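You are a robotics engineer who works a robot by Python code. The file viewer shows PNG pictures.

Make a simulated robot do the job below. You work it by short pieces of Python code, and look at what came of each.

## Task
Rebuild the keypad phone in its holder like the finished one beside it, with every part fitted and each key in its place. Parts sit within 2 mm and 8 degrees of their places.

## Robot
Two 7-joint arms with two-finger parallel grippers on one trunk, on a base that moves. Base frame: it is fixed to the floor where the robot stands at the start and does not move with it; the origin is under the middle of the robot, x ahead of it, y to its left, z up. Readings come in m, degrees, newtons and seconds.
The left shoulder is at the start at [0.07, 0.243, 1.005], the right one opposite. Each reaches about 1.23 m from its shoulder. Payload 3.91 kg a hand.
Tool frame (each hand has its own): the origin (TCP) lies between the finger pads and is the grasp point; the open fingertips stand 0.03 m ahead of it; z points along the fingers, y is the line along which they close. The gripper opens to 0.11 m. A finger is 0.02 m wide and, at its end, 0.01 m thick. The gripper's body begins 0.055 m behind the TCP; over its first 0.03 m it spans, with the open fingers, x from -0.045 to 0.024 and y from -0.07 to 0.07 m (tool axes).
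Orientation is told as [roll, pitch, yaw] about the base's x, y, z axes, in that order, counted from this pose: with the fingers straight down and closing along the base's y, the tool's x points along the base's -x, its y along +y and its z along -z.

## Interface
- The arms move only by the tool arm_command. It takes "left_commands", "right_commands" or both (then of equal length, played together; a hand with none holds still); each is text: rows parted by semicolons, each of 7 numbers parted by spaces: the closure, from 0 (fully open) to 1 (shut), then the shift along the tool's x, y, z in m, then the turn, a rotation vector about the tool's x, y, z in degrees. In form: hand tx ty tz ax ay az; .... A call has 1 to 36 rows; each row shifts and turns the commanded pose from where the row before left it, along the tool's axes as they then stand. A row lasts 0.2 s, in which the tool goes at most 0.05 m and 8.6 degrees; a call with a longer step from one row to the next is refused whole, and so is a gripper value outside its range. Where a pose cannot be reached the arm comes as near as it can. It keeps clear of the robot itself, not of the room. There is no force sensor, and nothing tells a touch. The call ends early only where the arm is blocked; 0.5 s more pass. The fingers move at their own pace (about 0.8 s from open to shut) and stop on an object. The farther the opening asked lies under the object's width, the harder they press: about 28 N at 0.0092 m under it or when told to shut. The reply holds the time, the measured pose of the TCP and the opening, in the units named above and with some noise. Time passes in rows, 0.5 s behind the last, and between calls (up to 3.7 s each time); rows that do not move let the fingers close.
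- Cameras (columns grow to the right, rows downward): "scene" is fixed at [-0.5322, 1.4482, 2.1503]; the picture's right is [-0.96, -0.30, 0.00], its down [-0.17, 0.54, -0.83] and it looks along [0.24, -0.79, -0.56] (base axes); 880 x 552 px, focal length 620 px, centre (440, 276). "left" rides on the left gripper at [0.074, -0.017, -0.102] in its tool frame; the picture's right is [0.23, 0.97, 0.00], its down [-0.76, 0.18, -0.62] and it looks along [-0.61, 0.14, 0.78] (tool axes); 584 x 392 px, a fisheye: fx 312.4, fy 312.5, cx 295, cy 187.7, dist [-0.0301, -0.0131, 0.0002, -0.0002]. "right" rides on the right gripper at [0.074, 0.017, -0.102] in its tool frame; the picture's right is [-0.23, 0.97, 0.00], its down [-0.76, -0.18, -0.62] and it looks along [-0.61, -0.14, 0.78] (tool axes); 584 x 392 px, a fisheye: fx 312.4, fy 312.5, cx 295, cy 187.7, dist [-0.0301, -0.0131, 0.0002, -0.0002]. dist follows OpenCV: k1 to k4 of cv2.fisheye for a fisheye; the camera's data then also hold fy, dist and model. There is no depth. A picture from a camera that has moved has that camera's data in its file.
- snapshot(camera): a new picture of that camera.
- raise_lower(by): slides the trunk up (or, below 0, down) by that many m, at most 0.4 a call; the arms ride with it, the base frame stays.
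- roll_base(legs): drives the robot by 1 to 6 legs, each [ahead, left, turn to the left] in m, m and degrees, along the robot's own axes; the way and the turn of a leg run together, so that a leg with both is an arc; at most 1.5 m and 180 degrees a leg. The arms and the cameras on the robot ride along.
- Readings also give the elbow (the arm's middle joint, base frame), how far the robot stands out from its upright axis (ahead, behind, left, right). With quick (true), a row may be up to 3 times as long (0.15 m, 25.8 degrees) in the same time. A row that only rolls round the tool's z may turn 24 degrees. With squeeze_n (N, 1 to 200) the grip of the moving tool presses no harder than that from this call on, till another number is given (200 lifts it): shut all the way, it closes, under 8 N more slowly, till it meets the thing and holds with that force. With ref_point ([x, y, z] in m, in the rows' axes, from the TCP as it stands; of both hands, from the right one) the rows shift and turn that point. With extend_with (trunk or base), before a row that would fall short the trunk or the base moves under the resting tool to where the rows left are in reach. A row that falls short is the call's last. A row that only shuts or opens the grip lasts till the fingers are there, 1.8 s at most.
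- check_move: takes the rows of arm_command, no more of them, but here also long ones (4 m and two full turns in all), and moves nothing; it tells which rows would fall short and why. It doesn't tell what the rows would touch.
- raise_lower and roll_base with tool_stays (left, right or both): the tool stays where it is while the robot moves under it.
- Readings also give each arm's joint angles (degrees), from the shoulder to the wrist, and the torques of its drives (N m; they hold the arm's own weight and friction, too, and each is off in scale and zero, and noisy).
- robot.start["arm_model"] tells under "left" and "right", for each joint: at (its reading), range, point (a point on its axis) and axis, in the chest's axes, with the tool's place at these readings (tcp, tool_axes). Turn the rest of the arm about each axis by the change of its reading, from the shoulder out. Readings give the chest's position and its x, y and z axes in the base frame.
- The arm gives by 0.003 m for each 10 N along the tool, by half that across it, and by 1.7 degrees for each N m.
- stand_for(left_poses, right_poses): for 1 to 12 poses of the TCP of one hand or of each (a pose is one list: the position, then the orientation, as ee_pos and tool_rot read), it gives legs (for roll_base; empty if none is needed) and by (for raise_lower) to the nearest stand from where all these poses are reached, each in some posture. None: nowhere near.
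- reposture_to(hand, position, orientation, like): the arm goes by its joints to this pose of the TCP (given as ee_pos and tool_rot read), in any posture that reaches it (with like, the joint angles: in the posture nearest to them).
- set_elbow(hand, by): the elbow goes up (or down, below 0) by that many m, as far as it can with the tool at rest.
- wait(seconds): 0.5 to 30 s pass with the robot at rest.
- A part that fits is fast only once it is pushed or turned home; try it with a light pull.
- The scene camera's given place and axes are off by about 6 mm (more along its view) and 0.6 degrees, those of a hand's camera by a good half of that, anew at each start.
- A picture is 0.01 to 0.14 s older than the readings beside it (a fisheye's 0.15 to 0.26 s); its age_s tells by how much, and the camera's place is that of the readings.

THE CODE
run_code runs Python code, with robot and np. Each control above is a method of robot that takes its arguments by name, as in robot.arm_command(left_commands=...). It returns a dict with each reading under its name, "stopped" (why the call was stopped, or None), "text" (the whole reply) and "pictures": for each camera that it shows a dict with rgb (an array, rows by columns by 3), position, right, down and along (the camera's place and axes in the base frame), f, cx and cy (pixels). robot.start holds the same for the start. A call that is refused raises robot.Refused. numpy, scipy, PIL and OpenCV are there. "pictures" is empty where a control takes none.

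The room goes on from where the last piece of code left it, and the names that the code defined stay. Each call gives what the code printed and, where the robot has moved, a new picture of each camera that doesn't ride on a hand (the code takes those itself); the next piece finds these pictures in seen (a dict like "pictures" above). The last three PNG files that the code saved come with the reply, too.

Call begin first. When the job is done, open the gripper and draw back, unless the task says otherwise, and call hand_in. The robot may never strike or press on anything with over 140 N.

Request:
begin()

```text
The code runs in /workdir/runs/start0.
clock: 0.0
left_ee_pos: [0.6144, 0.1833, 1.1124]
left_tool_rot: [0.0, 0.1, 0.0]
left_width: 0.1098
left_joint angles: [99.0, 46.2, -64.5, 115.9, -69.2, 115.2, -104.1]
left_joint torques: [38.39, -0.65, 14.73, -2.4, -0.23, 0.23, 0.17]
left_elbow: [0.4636, 0.612, 1.0858]
right_ee_pos: [0.733, -0.3577, 1.1205]
right_tool_rot: [0.0, 0.0, 0.0]
right_width: 0.11
right_joint angles: [103.4, 55.0, -73.5, 99.2, -77.3, 115.3, -131.9]
right_joint torques: [40.16, -6.23, 17.71, -2.4, 0.1, -0.14, -0.05]
right_elbow: [0.3988, -0.6609, 1.0926]
trunk travel left (down, up): [-0.45, 0.49]
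robot x, y, heading: [-0.0012, -0.0023, -0.3]
stands out: [0.8, 0.27, 0.7, 0.758]
chest position: [0.0099, -0.0005, 1.0032]
chest axes: [[1.0, 0.0, -0.0092], [0.0, 1.0, 0.0009], [0.0092, -0.0009, 1.0]]
at 0 s; pictures: scene
```

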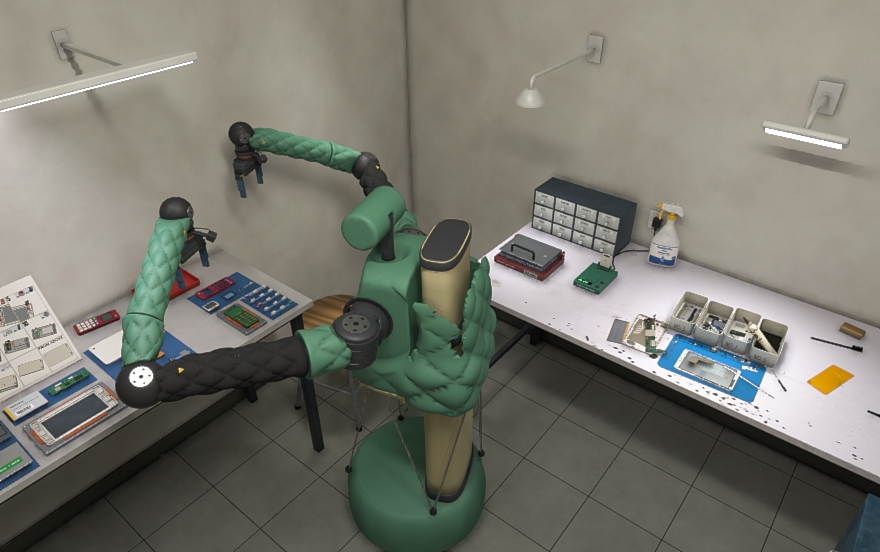

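```python
from PIL import Image
import cv2
print({k:v for k,v in robot.start.items() if k not in('pictures','text')})
def save(p,name,scale=1,box=None):
    im=Image.fromarray(p['rgb'])
    if box: im=im.crop(box)
    if scale!=1: im=im.resize((int(im.width*scale),int(im.height*scale)),Image.BICUBIC)
    im.save(name)
s=robot.start['pictures']['scene']
print({k:v for k,v in s.items() if k!='rgb'})
save(s,'s.png',4,(0,230,330,480))
l=robot.snapshot(camera='left');print(l['text']); print({k:v for k,v in l['pictures']['left'].items() if k!='rgb'})
save(l['pictures']['left'],'l.png',2)
r=robot.snapshot(camera='right');save(r['pictures']['right'],'r.png',2)
```

```text
{'stopped': None, 'clock': 0.0, 'left_ee_pos': [0.6144, 0.1833, 1.1124], 'left_tool_rot': [0.0, 0.1, 0.0], 'left_width': 0.1098, 'left_joint angles': [99.0, 46.2, -64.5, 115.9, -69.2, 115.2, -104.1], 'left_joint torques': [38.39, -0.65, 14.73, -2.4, -0.23, 0.23, 0.17], 'left_elbow': [0.4636, 0.612, 1.0858], 'right_ee_pos': [0.733, -0.3577, 1.1205], 'right_tool_rot': [0.0, 0.0, 0.0], 'right_width': 0.11, 'right_joint angles': [103.4, 55.0, -73.5, 99.2, -77.3, 115.3, -131.9], 'right_joint torques': [40.16, -6.23, 17.71, -2.4, 0.1, -0.14, -0.05], 'right_elbow': [0.3988, -0.6609, 1.0926], 'trunk travel left (down, up)': [-0.45, 0.49], 'robot x, y, heading': [-0.0012, -0.0023, -0.3], 'stands out': [0.8, 0.27, 0.7, 0.758], 'chest position': [0.0099, -0.0005, 1.0032], 'chest axes': [[1.0, 0.0, -0.0092], [0.0, 1.0, 0.0009], [0.0092, -0.0009, 1.0]], 'arm_model': {'left': {'at': [99.04, 46.2, -64.46, 115.94, -69.17, 115.2, -104.15], 'range': [[-66.0, 170.0], [-23.0, 147.0], [-147.0, 147.0], [2.0, 144.0], [-164.0, 164.0], [-115.0, 115.0], [-172.0, 172.0]], 'point': [[0.0608, 0.1567, 0.0012], [0.0608, 0.2434, 0.0011], [0.1715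, 0.3605, 0.0197], [0.4511, 0.6106, 0.0828], [0.5174, 0.4845, 0.164], [0.5902, 0.1868, 0.31], [0.5911, 0.1867, 0.255]], 'axis': [[0.0, -1.0, 0.0009], [-0.1662, 0.0008, 0.9861], [-0.6825, -0.7219, -0.1144], [0.4569, -0.2991, -0.8377], [-0.2145, 0.8769, -0.4301], [0.9693, 0.2452, 0.0165], [-0.0172, 0.0007, 0.9999]], 'slides': [False, False, False, False, False, False, False], 'tcp': [0.5935, 0.1867, 0.12], 'tool_axes': [[-0.9999, -0.0008, -0.0172], [-0.0008, 1.0, -0.0007], [0.0172, -0.0007, -0.9999]]}, 'right': {'at': [103.45, 55.03, -73.45, 99.18, -77.27, 115.34, -131.89], 'range': [[-66.0, 170.0], [-23.0, 147.0], [-147.0, 147.0], [2.0, 144.0], [-164.0, 164.0], [-115.0, 115.0], [-172.0, 172.0]], 'point': [[0.0608, -0.155, 0.0014], [0.0608, -0.2416, 0.0015], [0.151, -0.3746, 0.0241], [0.3873, -0.6644, 0.094], [0.5069, -0.5835, 0.1717], [0.7092, -0.3549, 0.3202], [0.7102, -0.355, 0.2652]], 'axis': [[0.0, -1.0, 0.0009], [0.2415, -0.0008, -0.9704], [0.5561, -0.8194, 0.1391], [-0.458, -0.1625, 0.874], [0.5959, 0.6735, 0.4374], [-0.7444, 0.6676, -0.0139], [0.0174, -0.0014, -0.9998]], 'slides': [False, False, False, False, False, False, False], 'tcp': [0.7125, -0.3552, 0.1303], 'tool_axes': [[-0.9998, -0.0001, -0.0174], [-0.0001, 1.0, -0.0014], [0.0174, -0.0014, -0.9998]]}}}
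{'position': array([-0.5322,  1.4482,  2.1503]), 'right': array([-0.9551, -0.2961,  0.    ]), 'down': array([-0.1664,  0.5367, -0.8272]), 'along': array([ 0.245 , -0.7901, -0.5619]), 'f': 620.1, 'cx': 440.0, 'cy': 276.0, 'age_s': 0.045}
taken
{'position': array([0.5409, 0.1669, 1.2141]), 'right': array([-2.281e-01,  9.737e-01,  6.000e-04]), 'down': array([0.7631, 0.1785, 0.6211]), 'along': array([ 0.6046,  0.1421, -0.7838]), 'f': 312.4, 'cx': 295.0, 'cy': 187.7, 'fy': 312.5, 'dist': array([-0.0301, -0.0131,  0.0002, -0.0002]), 'model': 'fisheye', 'age_s': 0.242}
at 0 s; pictures: s.png, l.png, r.png
```

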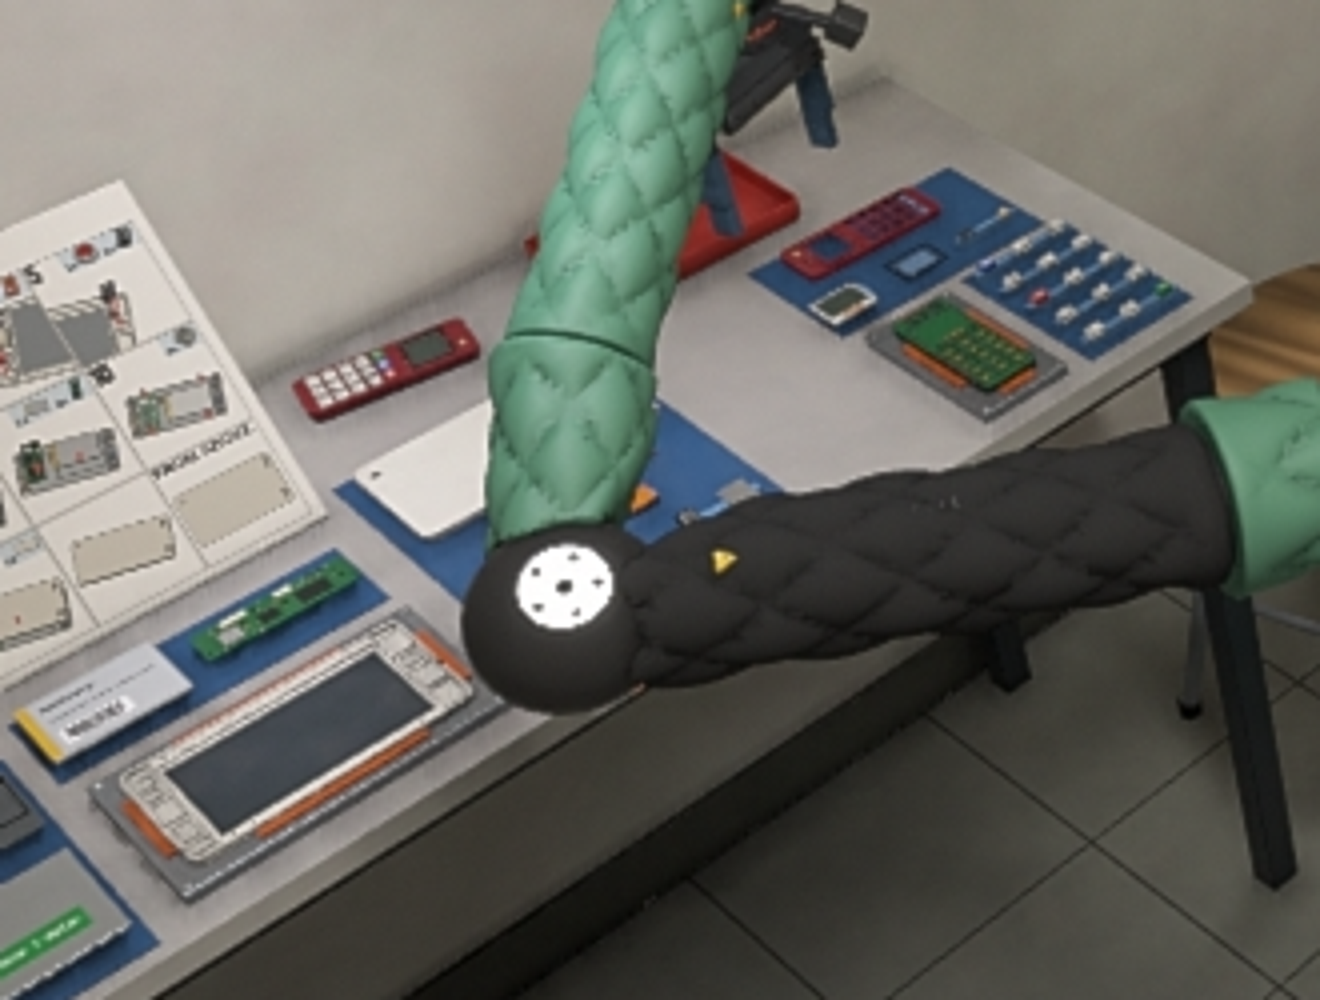

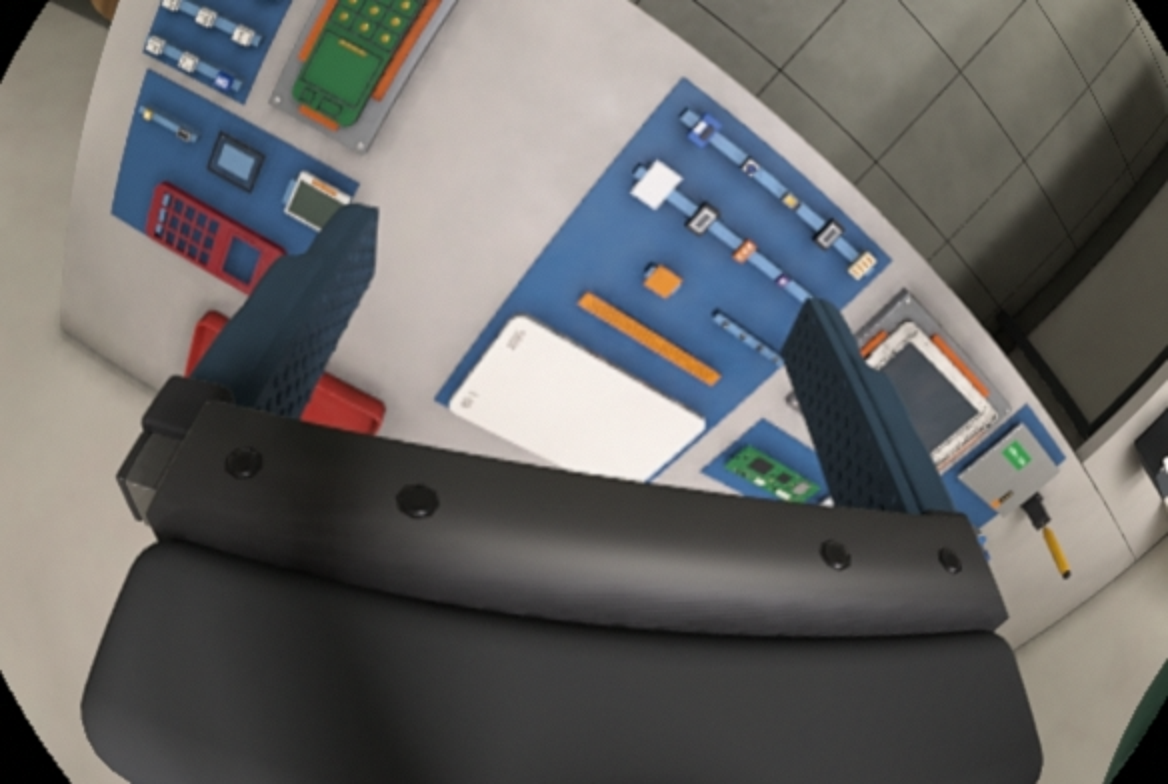

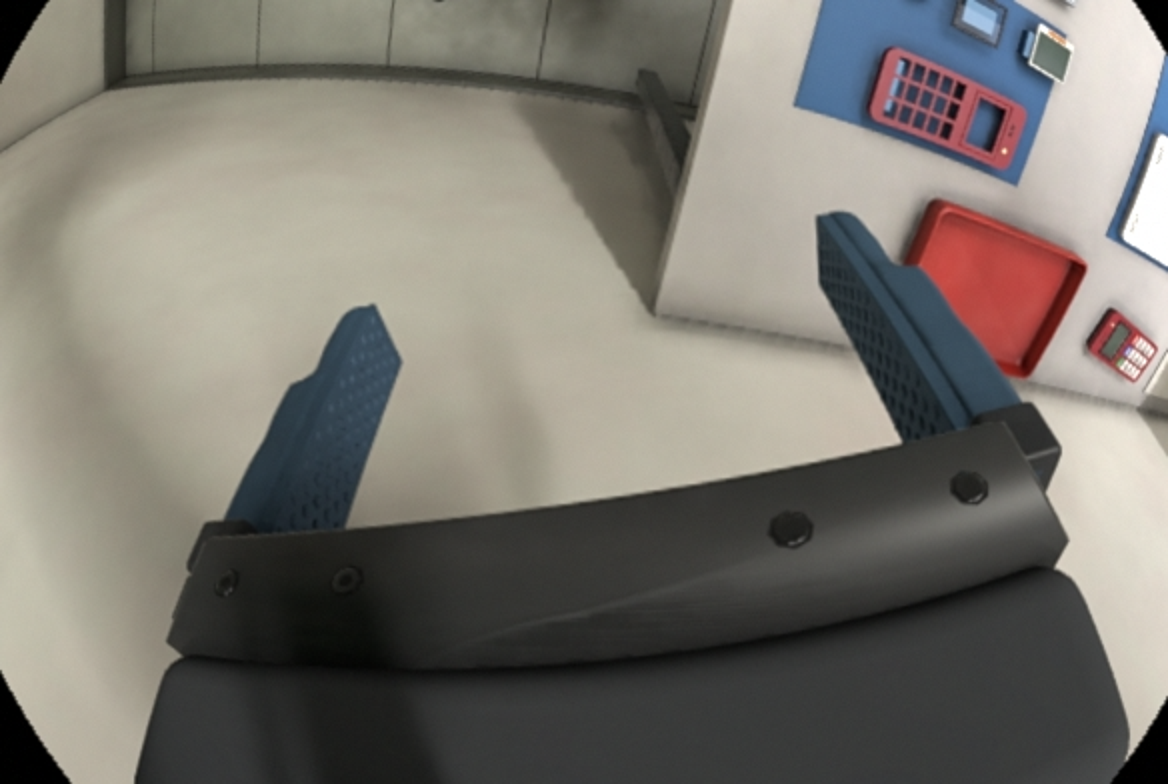

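```python
import pickle
from scipy.spatial.transform import Rotation as Rot
from scipy.optimize import least_squares
np.set_printoptions(precision=4,suppress=True,linewidth=160)
R0=np.diag([-1.,1,-1])
def rpy2R(r): return Rot.from_euler('xyz',r,degrees=True).as_matrix()@R0
def R2rpy(R): return Rot.from_matrix(R@R0.T).as_euler('xyz',degrees=True)
def camR(p): return np.array([p['right'],p['down'],p['along']]).T
def ray_c(p,uv):
    uv=np.atleast_2d(np.array(uv,float))
    x=(uv[:,0]-p['cx'])/p['f']; y=(uv[:,1]-p['cy'])/p.get('fy',p['f'])
    if p.get('model')=='fisheye':
        td=np.hypot(x,y); k=p['dist']; t=td.copy()
        for i in range(12):
            t2=t*t
            t-= (t*(1+k[0]*t2+k[1]*t2**2+k[2]*t2**3+k[3]*t2**4)-td)/(1+3*k[0]*t2+5*k[1]*t2**2+7*k[2]*t2**3+9*k[3]*t2**4)
        s=np.sin(t)/np.maximum(td,1e-9)
        d=np.stack([x*s,y*s,np.cos(t)],1)
    else:
        d=np.stack([x,y,np.ones_like(x)],1); d/=np.linalg.norm(d,axis=1)[:,None]
    return d
def ray(p,uv): return ray_c(p,uv)@camR(p).T
def proj_c(p,c):
    if p.get('model')=='fisheye':
        r=np.hypot(c[...,0],c[...,1]); t=np.arctan2(r,c[...,2]); k=p['dist']; t2=t*t
        td=t*(1+k[0]*t2+k[1]*t2**2+k[2]*t2**3+k[3]*t2**4); s=td/np.maximum(r,1e-12)
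        return np.stack([p['cx']+p['f']*c[...,0]*s,p['cy']+p['fy']*c[...,1]*s],-1)
    return np.stack([p['cx']+p['f']*c[...,0]/c[...,2],p['cy']+p['f']*c[...,1]/c[...,2]],-1)
def proj(p,X): return proj_c(p,(np.array(X,float)-p['position'])@camR(p))
def onz(p,uv,z):
    d=ray(p,uv); t=(z-p['position'][2])/d[:,2]; return (p['position']+d*t[:,None]).squeeze()
def tri(obs):
    A=np.zeros((3,3));b=np.zeros(3)
    for p,uv in obs:
        d=ray(p,uv)[0]; M=np.eye(3)-np.outer(d,d); A+=M; b+=M@p['position']
    X=np.linalg.solve(A,b)
    return X,[np.round(proj(p,X)-uv,1) for p,uv in obs]
L=l['pictures']['left'];Rr=r['pictures']['right']
print(tri([(L,(112/2,213/2)),(Rr,(795/2,105/2)),(s,(949/4,230+168/4))]))
print(tri([(L,(62/2,326/2)),(Rr,(655/2,315/2)),(s,(885/4,230+76/4))]))
print(tri([(L,(437/2,400/2)),(Rr,(1106/2,237/2))]))
```

```text
(array([ 0.7871, -0.2191,  0.8091]), [array([-2.9,  7. ]), array([4.5, 3.1]), array([4.3, 2.7])])
(array([ 0.9433, -0.3488,  0.8037]), [array([-1.9,  6.9]), array([2.6, 3.3]), array([4.4, 3.5])])
(array([0.9296, 0.1152, 0.7955]), [array([0. , 2.8]), array([-0.9, -2.4])])
at 0 s; pictures: none, as the robot has not moved
```

```python
from PIL import ImageDraw
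def ortho(p,x0,x1,y0,y1,z,res,grid=None,name=None,interp=cv2.INTER_CUBIC):
    # picture: up=+x, left=+y
    xs=np.arange(x1,x0,-res); ys=np.arange(y1,y0,-res)
    X=np.stack(list(np.meshgrid(xs,ys,indexing='ij'))+[np.full((len(xs),len(ys)),z)],-1)
    uv=proj(p,X).astype(np.float32)
    im=cv2.remap(p['rgb'],uv[...,0],uv[...,1],interp)
    if grid:
        I=Image.fromarray(im); d=ImageDraw.Draw(I)
        for x in np.arange(np.ceil(x0/grid)*grid,x1,grid):
            v=(x1-x)/res; d.line([(0,v),(8,v)],fill=(255,255,0)); d.text((10,v-5),'%.3f'%x,fill=(255,255,0))
            for y in np.arange(np.ceil(y0/grid)*grid,y1,grid):
                u=(y1-y)/res; d.line([(u-2,v),(u+2,v)],fill=(255,255,0)); d.line([(u,v-2),(u,v+2)],fill=(255,255,0))
        for y in np.arange(np.ceil(y0/grid)*grid,y1,grid):
            u=(y1-y)/res; d.line([(u,0),(u,8)],fill=(255,255,0)); d.text((u-15,10),'%.3f'%y,fill=(255,255,0))
        im=np.array(I)
    if name: Image.fromarray(im).save(name)
    return im
ortho(L,0.35,1.15,-0.45,0.55,0.80,0.001,0.1,'a.png')
ortho(s,0.35,1.15,-0.45,0.55,0.80,0.001,0.1,'b.png');
```

```text
at 0 s; pictures: a.png, b.png
```

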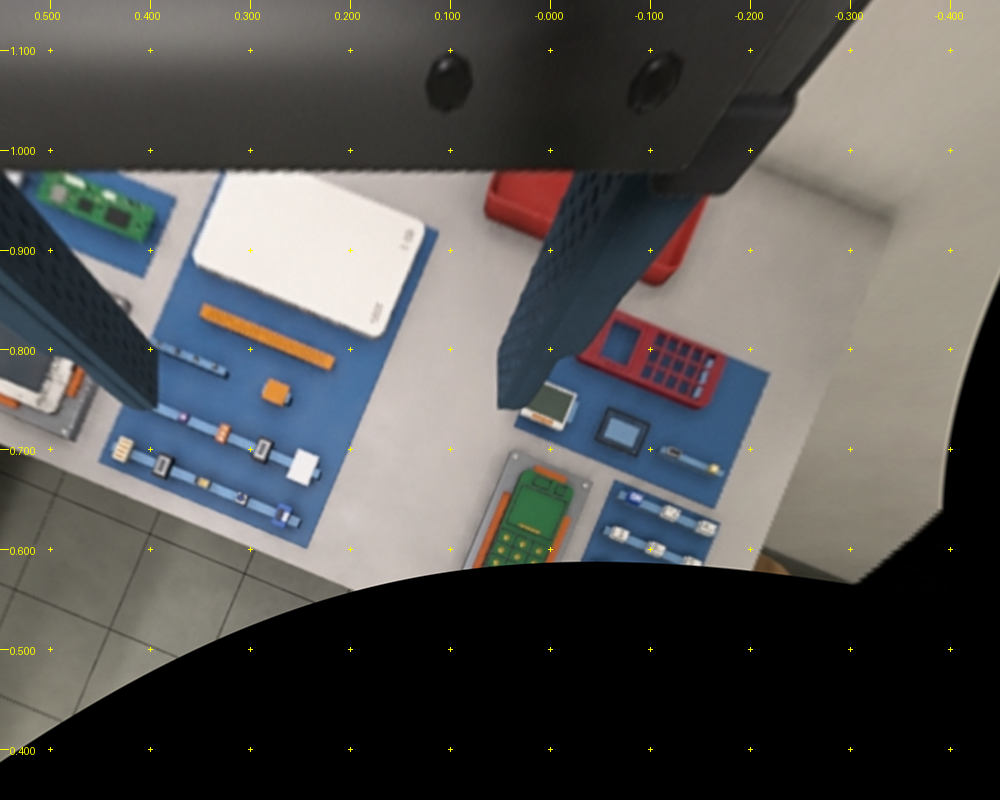

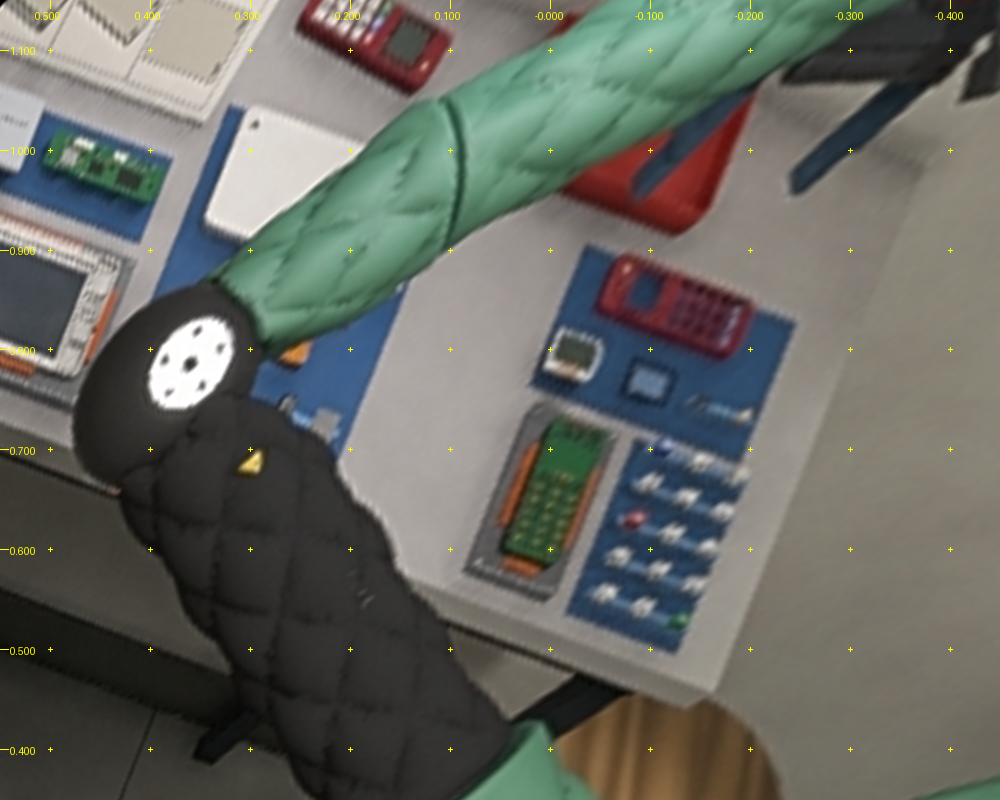

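```python
last=dict(robot.start)
CMD={h:[np.array(last[h+'_ee_pos']),rpy2R(last[h+'_tool_rot']),0.0] for h in('left','right')}
def rows_to(h,wps,vs=0.03,rs=6.0,start=None):
    p,R,g=start or CMD[h]; rows=[]
    for wp in wps:
        p2=p if wp[0] is None else np.array(wp[0],float); R2=R if wp[1] is None else wp[1]; g2=g if (len(wp)<3 or wp[2] is None) else wp[2]
        rv=Rot.from_matrix(R.T@R2).as_rotvec(degrees=True)
        v=wp[3] if len(wp)>3 else vs
        n=max(1,int(np.ceil(np.linalg.norm(p2-p)/v-1e-9)),int(np.ceil(np.linalg.norm(rv)/rs-1e-9)))
        dp=(p2-p)/n; dR=Rot.from_rotvec(rv/n,degrees=True).as_matrix()
        for i in range(n):
            t=R.T@dp; rows.append([g2,*t,*(rv/n)]); R=R@dR
        p=p2;R=R2;g=g2
    return rows,[p,R,g]
def fmt(rows): return '; '.join(' '.join('%.6f'%v for v in r_) for r_ in rows)
def meas(h,res=None):
    res=res or last
    return np.array(res[h+'_ee_pos']),rpy2R(res[h+'_tool_rot'])
def go(h,wps,vs=0.03,rs=6.0,verbose=True,**kw):
    global last
    rows,end=rows_to(h,wps,vs,rs)
    for i in range(0,len(rows),36):
        res=robot.arm_command(**{h+'_commands':fmt(rows[i:i+36])},**kw); last=res
        if res['stopped']:
            print('STOPPED',res['stopped']); p,R=meas(h); CMD[h]=[p,R,end[2]]; print(res['text']); return res
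    CMD[h]=end
    p,R=meas(h)
    if verbose: print(h,'pos',p,'rot',res[h+'_tool_rot'],'w',res[h+'_width'],'err mm',np.round((p-end[0])*1e3,1),'deg',np.round(Rot.from_matrix(R@end[1].T).as_rotvec(degrees=True),2),'t',res['clock'])
    return res
def chk(h,wps):
    rows,end=rows_to(h,wps,0.3,60)
    r_=robot.check_move(**{h+'_commands':fmt(rows)}); print(r_['text']); return r_
PICS=[]
def snap(h,name=None,scale=2):
    r_=robot.snapshot(camera=h); p=dict(r_['pictures'][h]); p['hand']=h
    if h!='scene': p['cmd']=[np.copy(CMD[h][0]),np.copy(CMD[h][1]),CMD[h][2]]; p['meas']=meas(h)
    p['id']=len(PICS); PICS.append(p)
    if name: save(p,name,scale)
    return p
chk('left',[([0.62,-0.03,1.0],rpy2R([0,0,-22]))])
chk('right',[([0.62,-0.03,1.0],rpy2R([0,0,-22]))])
chk('left',[([0.62,-0.03,0.84],rpy2R([0,0,-22]))])
chk('right',[([0.62,-0.03,0.84],rpy2R([0,0,-22]))])
chk('right',[([0.62,-0.03,0.84],rpy2R([0,0,68]))])
chk('left',[([0.62,-0.03,0.84],rpy2R([0,0,68]))])
chk('left',[([0.62,-0.03,0.84],rpy2R([0,0,-112]))])
chk('right',[([0.62,-0.03,0.84],rpy2R([0,0,-112]))])
```

```text
every row is in reach
every row is in reach
every row is in reach
every row is in reach
every row is in reach
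every row is in reach
left hand would fall short: row 2 (row 2: joint 7 at its end (1 is at the shoulder); short by 0.107 m and 35.0 degrees; another posture of the arm reaches the last pose; with extend_with the robot looks for a place from which the rows are in reach)
every row is in reach
at 0 s; pictures: scene
```

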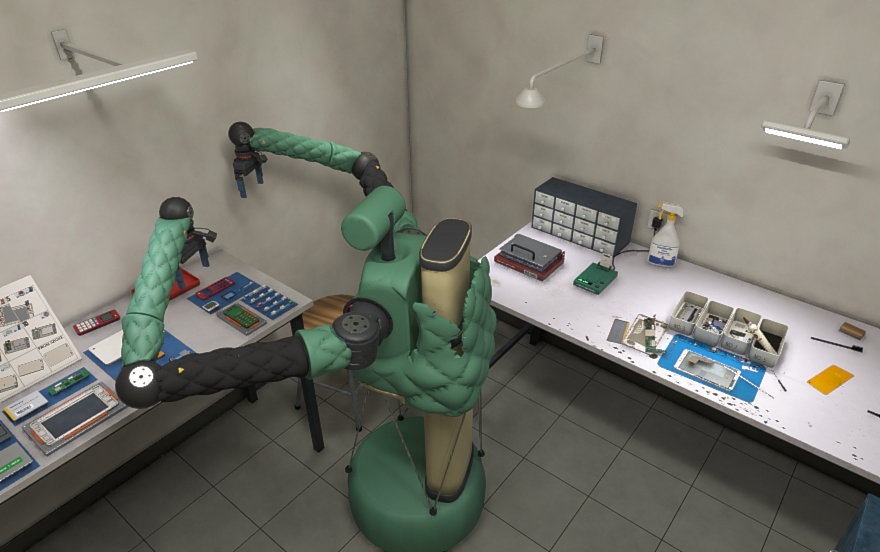

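```python
def cam_in_tool(p):
    pp,R=p['meas']; return R.T@(p['position']-pp), R.T@camR(p)
pl=snap('left'); pr=snap('right')
CT={'left':cam_in_tool(pl),'right':cam_in_tool(pr)}
print(CT)
def look_pose(h,target,dist,rpy,uv=(295,120)):
    R=rpy2R(rpy); c,Rc=CT[h]
    d=R@Rc@ray_c(pl,uv)[0]
    return np.array(target)-d*dist-R@c, R
P,R=look_pose('left',[0.62,-0.05,0.81],0.27,[0,20,-22]); print(P)
go('left',[(P,R)])
p=snap('left','l.png')
ortho(p,0.45,0.85,-0.25,0.15,0.81,0.0004,0.05,'a.png');
```

```text
{'left': (array([ 0.0737, -0.0164, -0.1016]), array([[ 0.2281, -0.762 , -0.606 ],
       [ 0.9737,  0.1785,  0.1421],
       [-0.0002, -0.6224,  0.7827]])), 'right': (array([ 0.0722,  0.0168, -0.1014]), array([[-0.2263, -0.7627, -0.6058],
       [ 0.9741, -0.1767, -0.1414],
       [ 0.0008, -0.6221,  0.783 ]]))}
[ 0.6243 -0.0633  0.9568]
left pos [ 0.6221 -0.0614  0.959 ] rot [0.2, 19.8, -22.0] w 0.1098 err mm [-2.2  1.9  2.2] deg [ 0.1  -0.26 -0.07] t 3.2
at 3 s; pictures: scene, l.png, a.png
```

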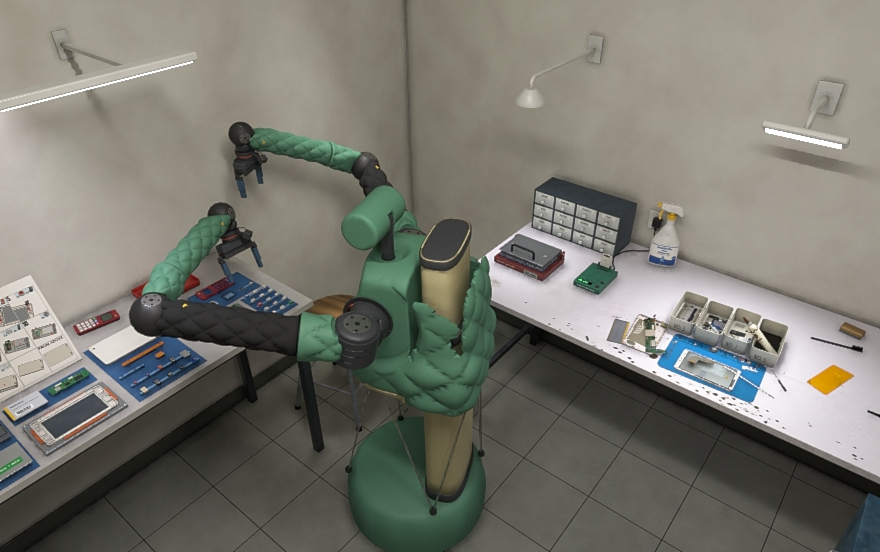

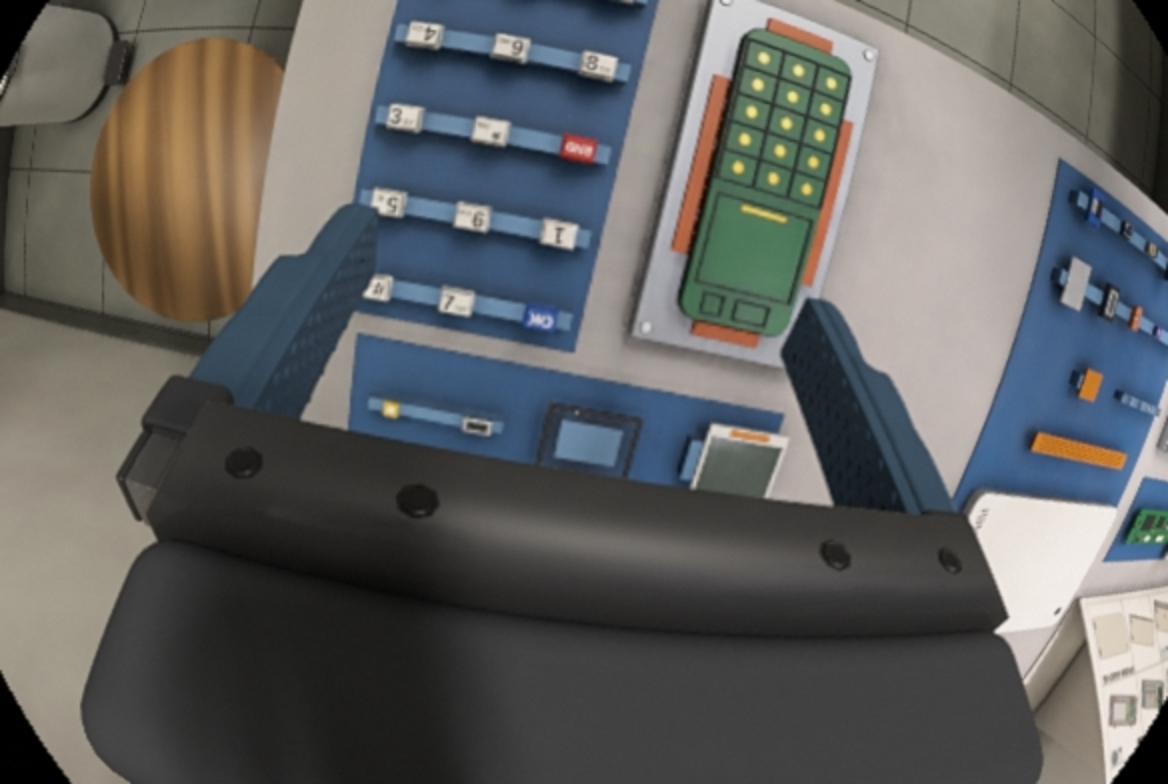

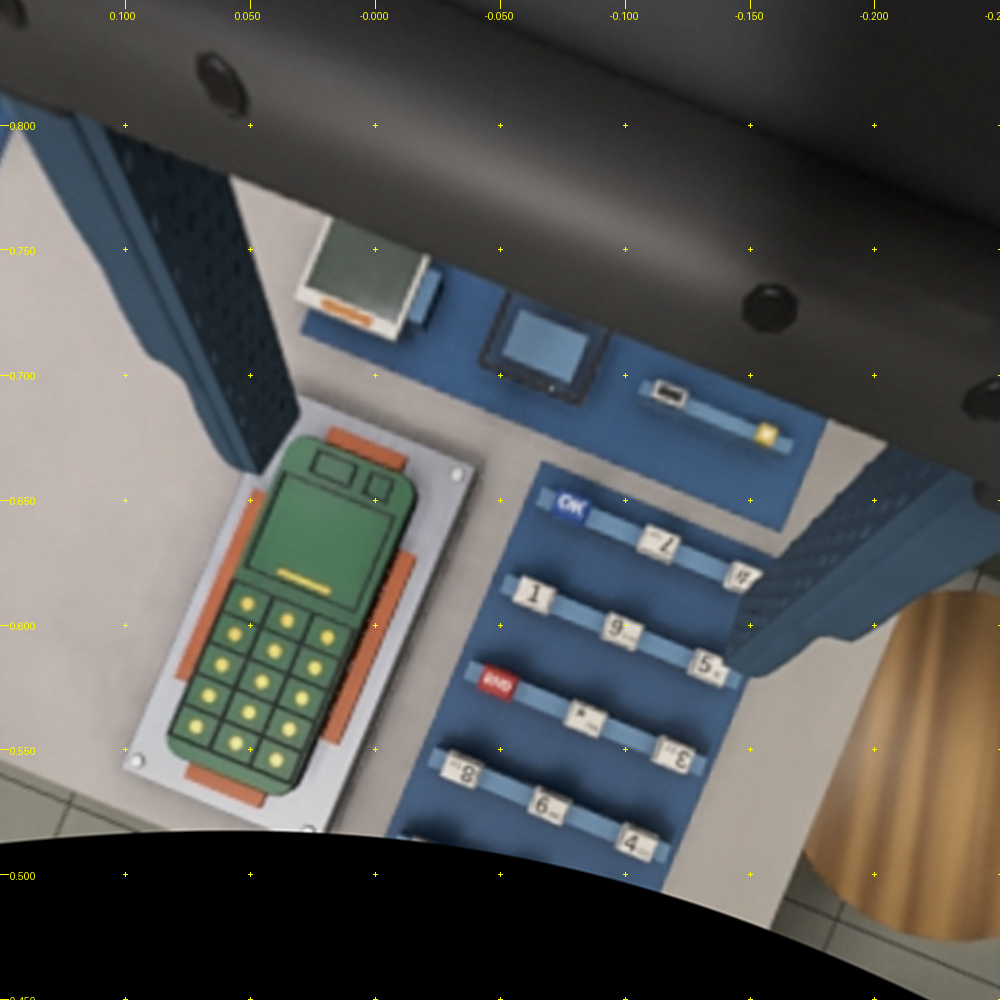

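```python
r_=robot.snapshot(camera='left'); print(r_.keys())
for i in range(6):
    last=robot.wait(seconds=0.5); q=snap('left')
    print(last['left_ee_pos'],last['left_tool_rot'],last['left_width'],q['position'],q['along'],last['robot x, y, heading'],last['chest position'],last['clock'])
print(CMD['left'][0])
print(last['text'])
```

```text
dict_keys(['stopped', 'text', 'taken', 'pictures'])
[0.6222, -0.0618, 0.9588] [0.2, 19.8, -22.0] 0.1098 [ 0.5841 -0.0644  1.0795] [ 0.3375  0.0185 -0.9412] [-0.0012, -0.0023, -0.3] [0.0105, -0.0031, 1.0042] 3.7
[0.6221, -0.0618, 0.9589] [0.2, 19.8, -22.0] 0.1098 [ 0.584  -0.0643  1.0795] [ 0.3376  0.0185 -0.9411] [-0.0012, -0.0023, -0.3] [0.0104, -0.0031, 1.0042] 4.2
[0.6221, -0.0618, 0.9589] [0.2, 19.8, -22.0] 0.1098 [ 0.584  -0.0643  1.0796] [ 0.3376  0.0185 -0.9411] [-0.0012, -0.0023, -0.3] [0.0104, -0.0031, 1.0042] 4.7
[0.6221, -0.0618, 0.9589] [0.2, 19.8, -22.0] 0.1098 [ 0.584  -0.0643  1.0796] [ 0.3376  0.0185 -0.9411] [-0.0012, -0.0023, -0.3] [0.0104, -0.0031, 1.0042] 5.2
[0.6221, -0.0618, 0.9589] [0.2, 19.8, -22.0] 0.1098 [ 0.584  -0.0644  1.0796] [ 0.3376  0.0185 -0.9411] [-0.0012, -0.0023, -0.3] [0.0104, -0.0031, 1.0042] 5.8
[0.6221, -0.0618, 0.9589] [0.2, 19.8, -22.0] 0.1098 [ 0.584  -0.0643  1.0796] [ 0.3376  0.0185 -0.9411] [-0.0012, -0.0023, -0.3] [0.0104, -0.0031, 1.0042] 6.3
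[ 0.6243 -0.0633  0.9568]
clock: 6.3
left_ee_pos: [0.6221, -0.0618, 0.9589]
left_tool_rot: [0.2, 19.8, -22.0]
left_width: 0.1098
left_joint angles: [102.4, 21.6, -89.2, 104.3, -60.5, 101.6, -116.9]
left_joint torques: [46.94, 2.49, 18.81, -2.15, 0.04, 0.31, 0.12]
left_elbow: [0.5731, 0.4063, 1.1158]
right_ee_pos: [0.7329, -0.358, 1.1202]
right_tool_rot: [0.1, 0.0, 0.0]
right_width: 0.11
right_joint angles: [103.5, 54.9, -73.4, 99.3, -77.2, 115.5, -131.6]
right_joint torques: [40.44, -6.07, 17.98, -1.86, 0.12, -0.09, -0.04]
right_elbow: [0.3977, -0.6659, 1.0958]
trunk travel left (down, up): [-0.45, 0.49]
robot x, y, heading: [-0.0012, -0.0023, -0.3]
stands out: [0.8, 0.27, 0.474, 0.76]
chest position: [0.0104, -0.0031, 1.0042]
chest axes: [[1.0, 0.0, -0.01], [0.0, 1.0, 0.0028], [0.01, -0.0028, 0.9999]]
at 6 s; pictures: scene
```

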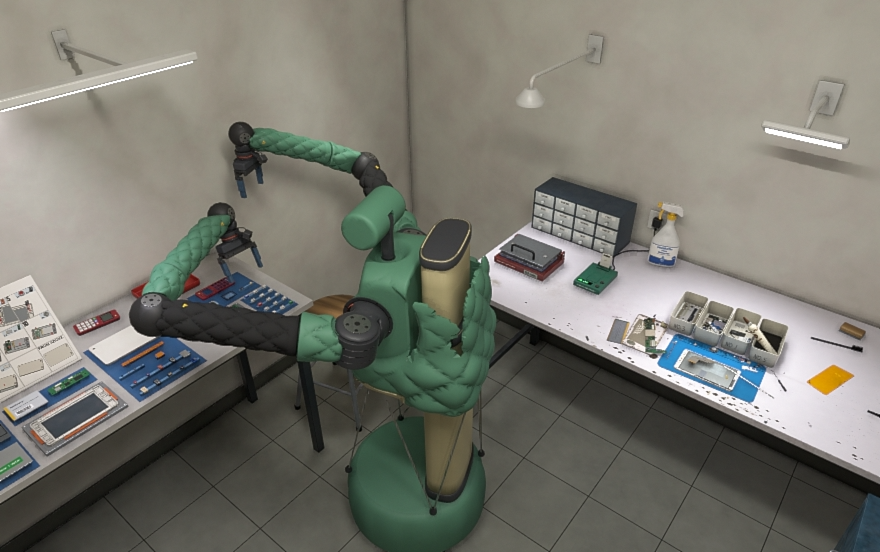

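```python
def look(h,target,dist,rpy,uv=(295,120),name=None,via=None):
    global last
    P,R=look_pose(h,target,dist,rpy,uv)
    go(h,(via or [])+[(P,R)])
    last=robot.wait(seconds=0.5)
    return snap(h,name)
p1=look('left',[0.76,-0.08,0.81],0.24,[0,20,-22],name='l.png')
print(look_pose('left',[1.07,0.2,0.81],0.22,[0,10,-22])[0])
ortho(p1,0.62,0.90,-0.24,0.08,0.815,0.0003,0.05,'a.png');
```

```text
left pos [ 0.7647 -0.0883  0.9282] rot [0.0, 20.1, -22.0] w 0.1098 err mm [-3.3  3.2  1.1] deg [ 0.04  0.09 -0.  ] t 7.8
[1.0647 0.196  0.9082]
at 8 s; pictures: scene, l.png, a.png
```

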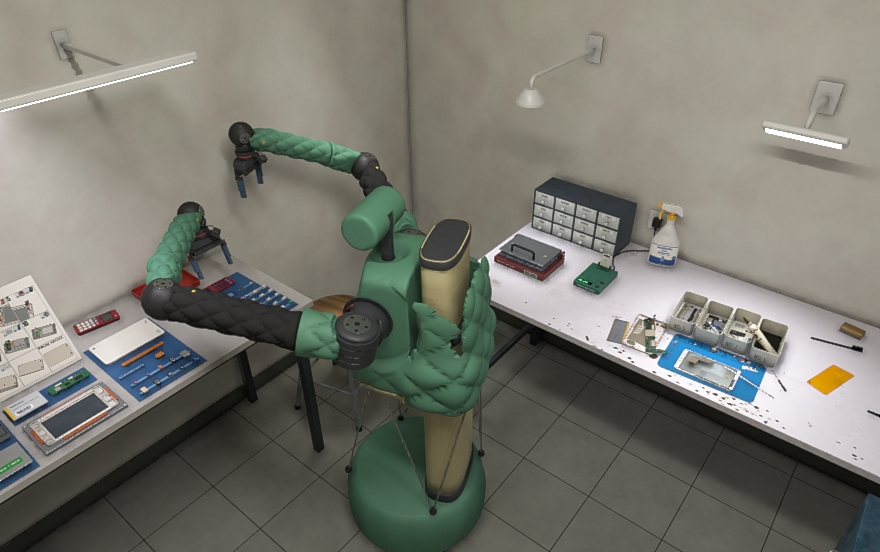

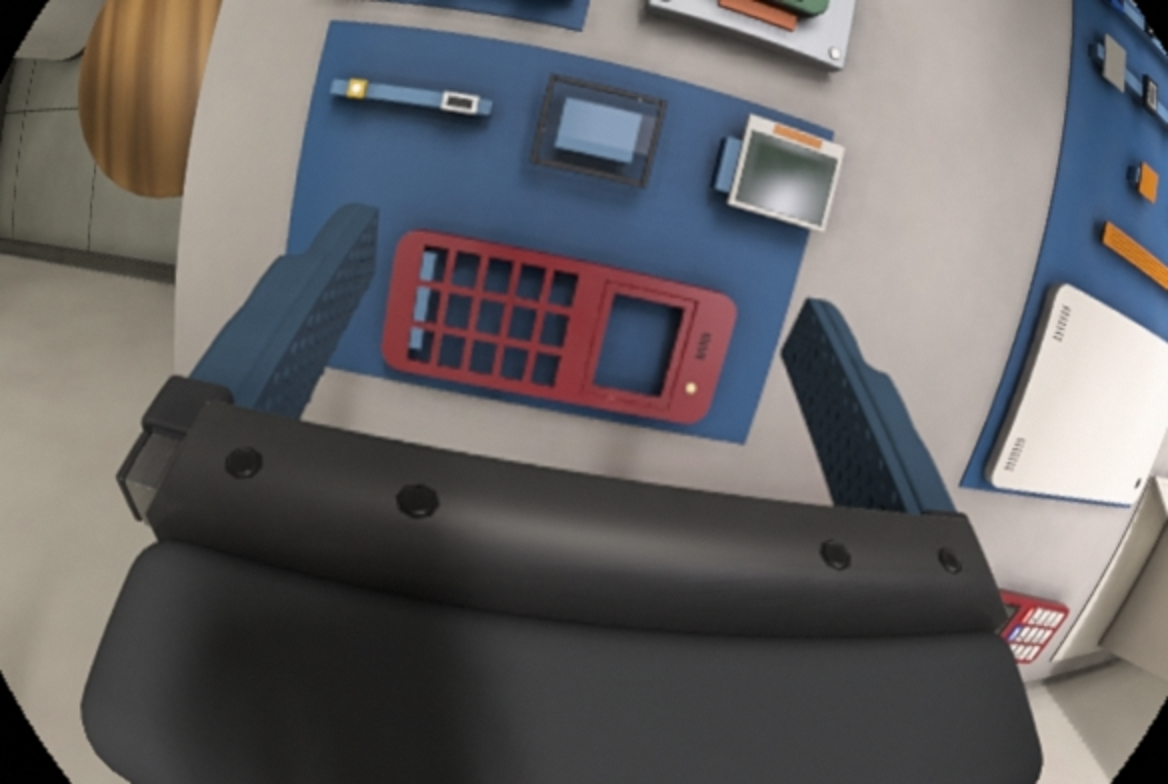

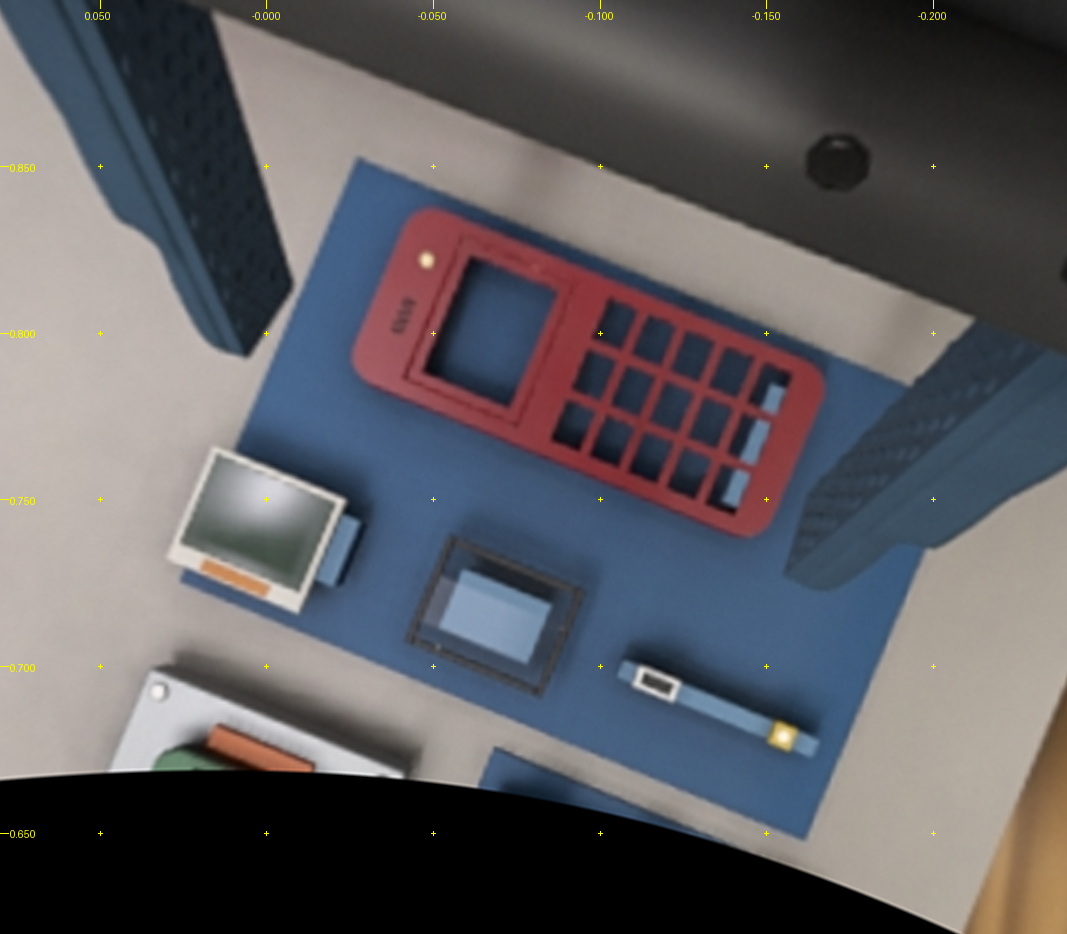

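```python
P,R=look_pose('left',[1.07,0.18,0.81],0.27,[0,0,-22],(295,140)); print(P, P[0]*.927-P[1]*.375)
CMD['left'][:2]=meas('left')
chk('left',[([0.8,-0.05,0.98],None),(P,R)])
p2=look('left',[1.07,0.18,0.81],0.27,[0,0,-22],(295,140),name='l.png',via=[([0.8,-0.05,0.98],None)])
ortho(p2,0.97,1.17,0.05,0.30,0.82,0.00025,0.05,'a.png');
```

```text
[1.0121 0.1881 0.9429] 0.8676737178404464
every row is in reach
left pos [1.0158 0.191  0.9435] rot [0.1, 0.3, -22.0] w 0.1098 err mm [3.7 2.9 0.6] deg [ 0.21  0.24 -0.  ] t 12.0
at 13 s; pictures: scene, l.png, a.png
```

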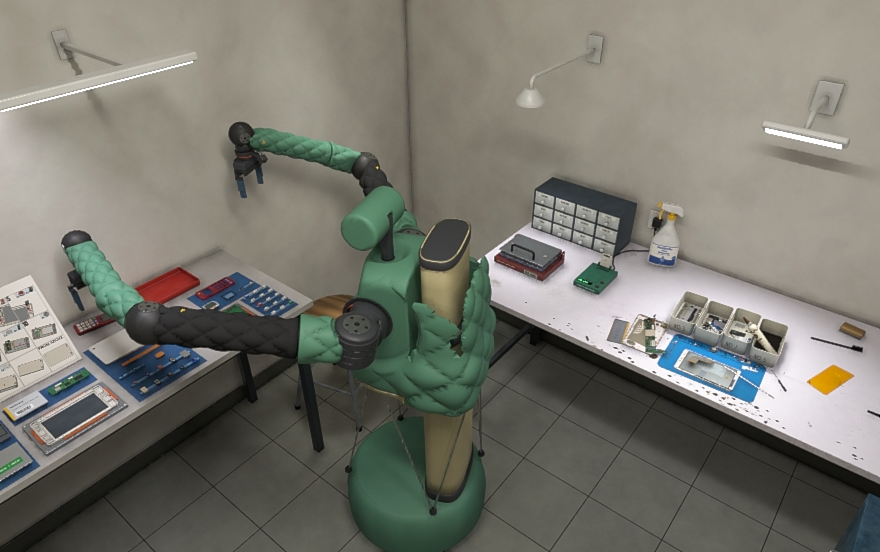

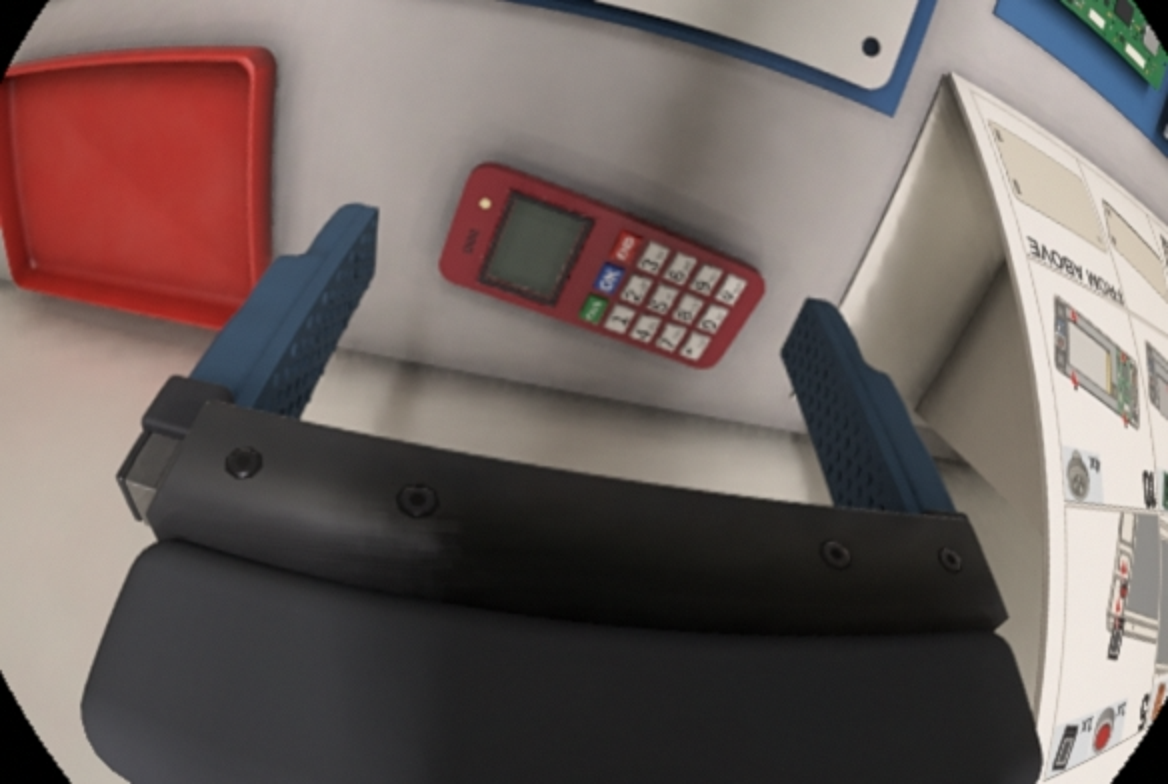

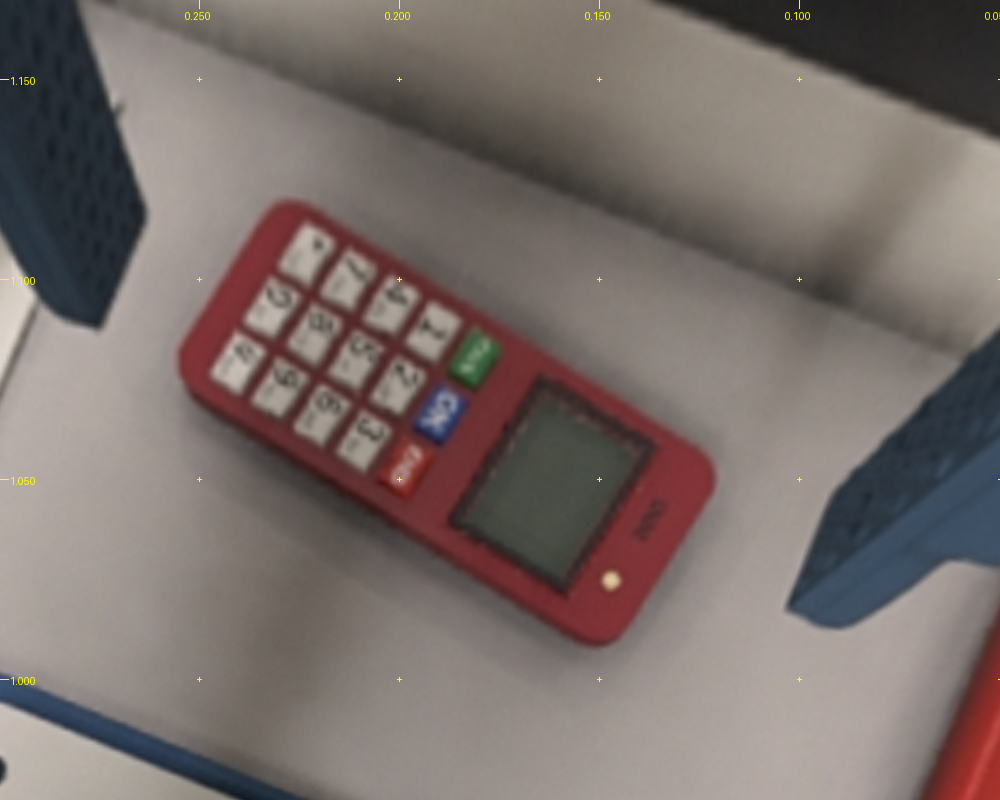

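```python
P,R=look_pose('left',[1.058,0.187,0.82],0.18,[0,0,-22],(295,110)); print(P, P[0]*.927-P[1]*.375)
CMD['left'][:2]=meas('left')
p3=look('left',[1.058,0.187,0.82],0.18,[0,0,-22],(295,110),name='l.png')
def avg(h,n=6):
    ps=[snap(h) for i in range(n)]
    for q in ps[1:]: PICS.pop()
    p=ps[0]; print('std',np.std([q['rgb'].astype(float) for q in ps],0).mean())
    p['rgb']=np.mean([q['rgb'].astype(float) for q in ps],0).round().astype(np.uint8); return p
p3=avg('left')
def ortho2(p,c,yaw,w,hh,z,res,name=None,grid=None):
    # picture up = direction yaw, centre c
    a=np.radians(yaw); ex=np.array([np.cos(a),np.sin(a),0]); ey=np.array([-np.sin(a),np.cos(a),0])
    nv=int(round(hh/res)); nu=int(round(w/res))
    vs=-(np.arange(nv)-(nv-1)/2)*res; us=-(np.arange(nu)-(nu-1)/2)*res
    X=np.array([c[0],c[1],z])+vs[:,None,None]*ex+us[None,:,None]*ey
    uv=proj(p,X).astype(np.float32)
    im=cv2.remap(p['rgb'],uv[...,0],uv[...,1],cv2.INTER_CUBIC)
    if grid:
        I=Image.fromarray(im); d=ImageDraw.Draw(I)
        for i in range(-int(hh/2/grid),int(hh/2/grid)+1):
            v=(nv-1)/2-i*grid/res; d.text((2,v-5),'%g'%round(i*grid*1e3,1),fill=(255,255,0))
            for j in range(-int(w/2/grid),int(w/2/grid)+1):
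                u=(nu-1)/2-j*grid/res; d.line([(u-2,v),(u+2,v)],fill=(255,255,0)); d.line([(u,v-2),(u,v+2)],fill=(255,255,0))
                if i==0: d.text((u-8,2),'%g'%round(j*grid*1e3,1),fill=(255,255,0))
        im=np.array(I)
    if name: Image.fromarray(im).save(name)
    return im
ortho2(p3,[1.062,0.187],-122,0.09,0.15,0.82,0.00015,'a.png');
```

```text
[1.0595 0.1859 0.8826] 0.9124289082447774
left pos [1.04   0.1867 0.9054] rot [-0.1, -0.1, -21.8] w 0.1098 err mm [-19.5   0.8  22.8] deg [-0.13 -0.06  0.2 ] t 13.7
std 4.093112119262241
at 14 s; pictures: scene, l.png, a.png
```

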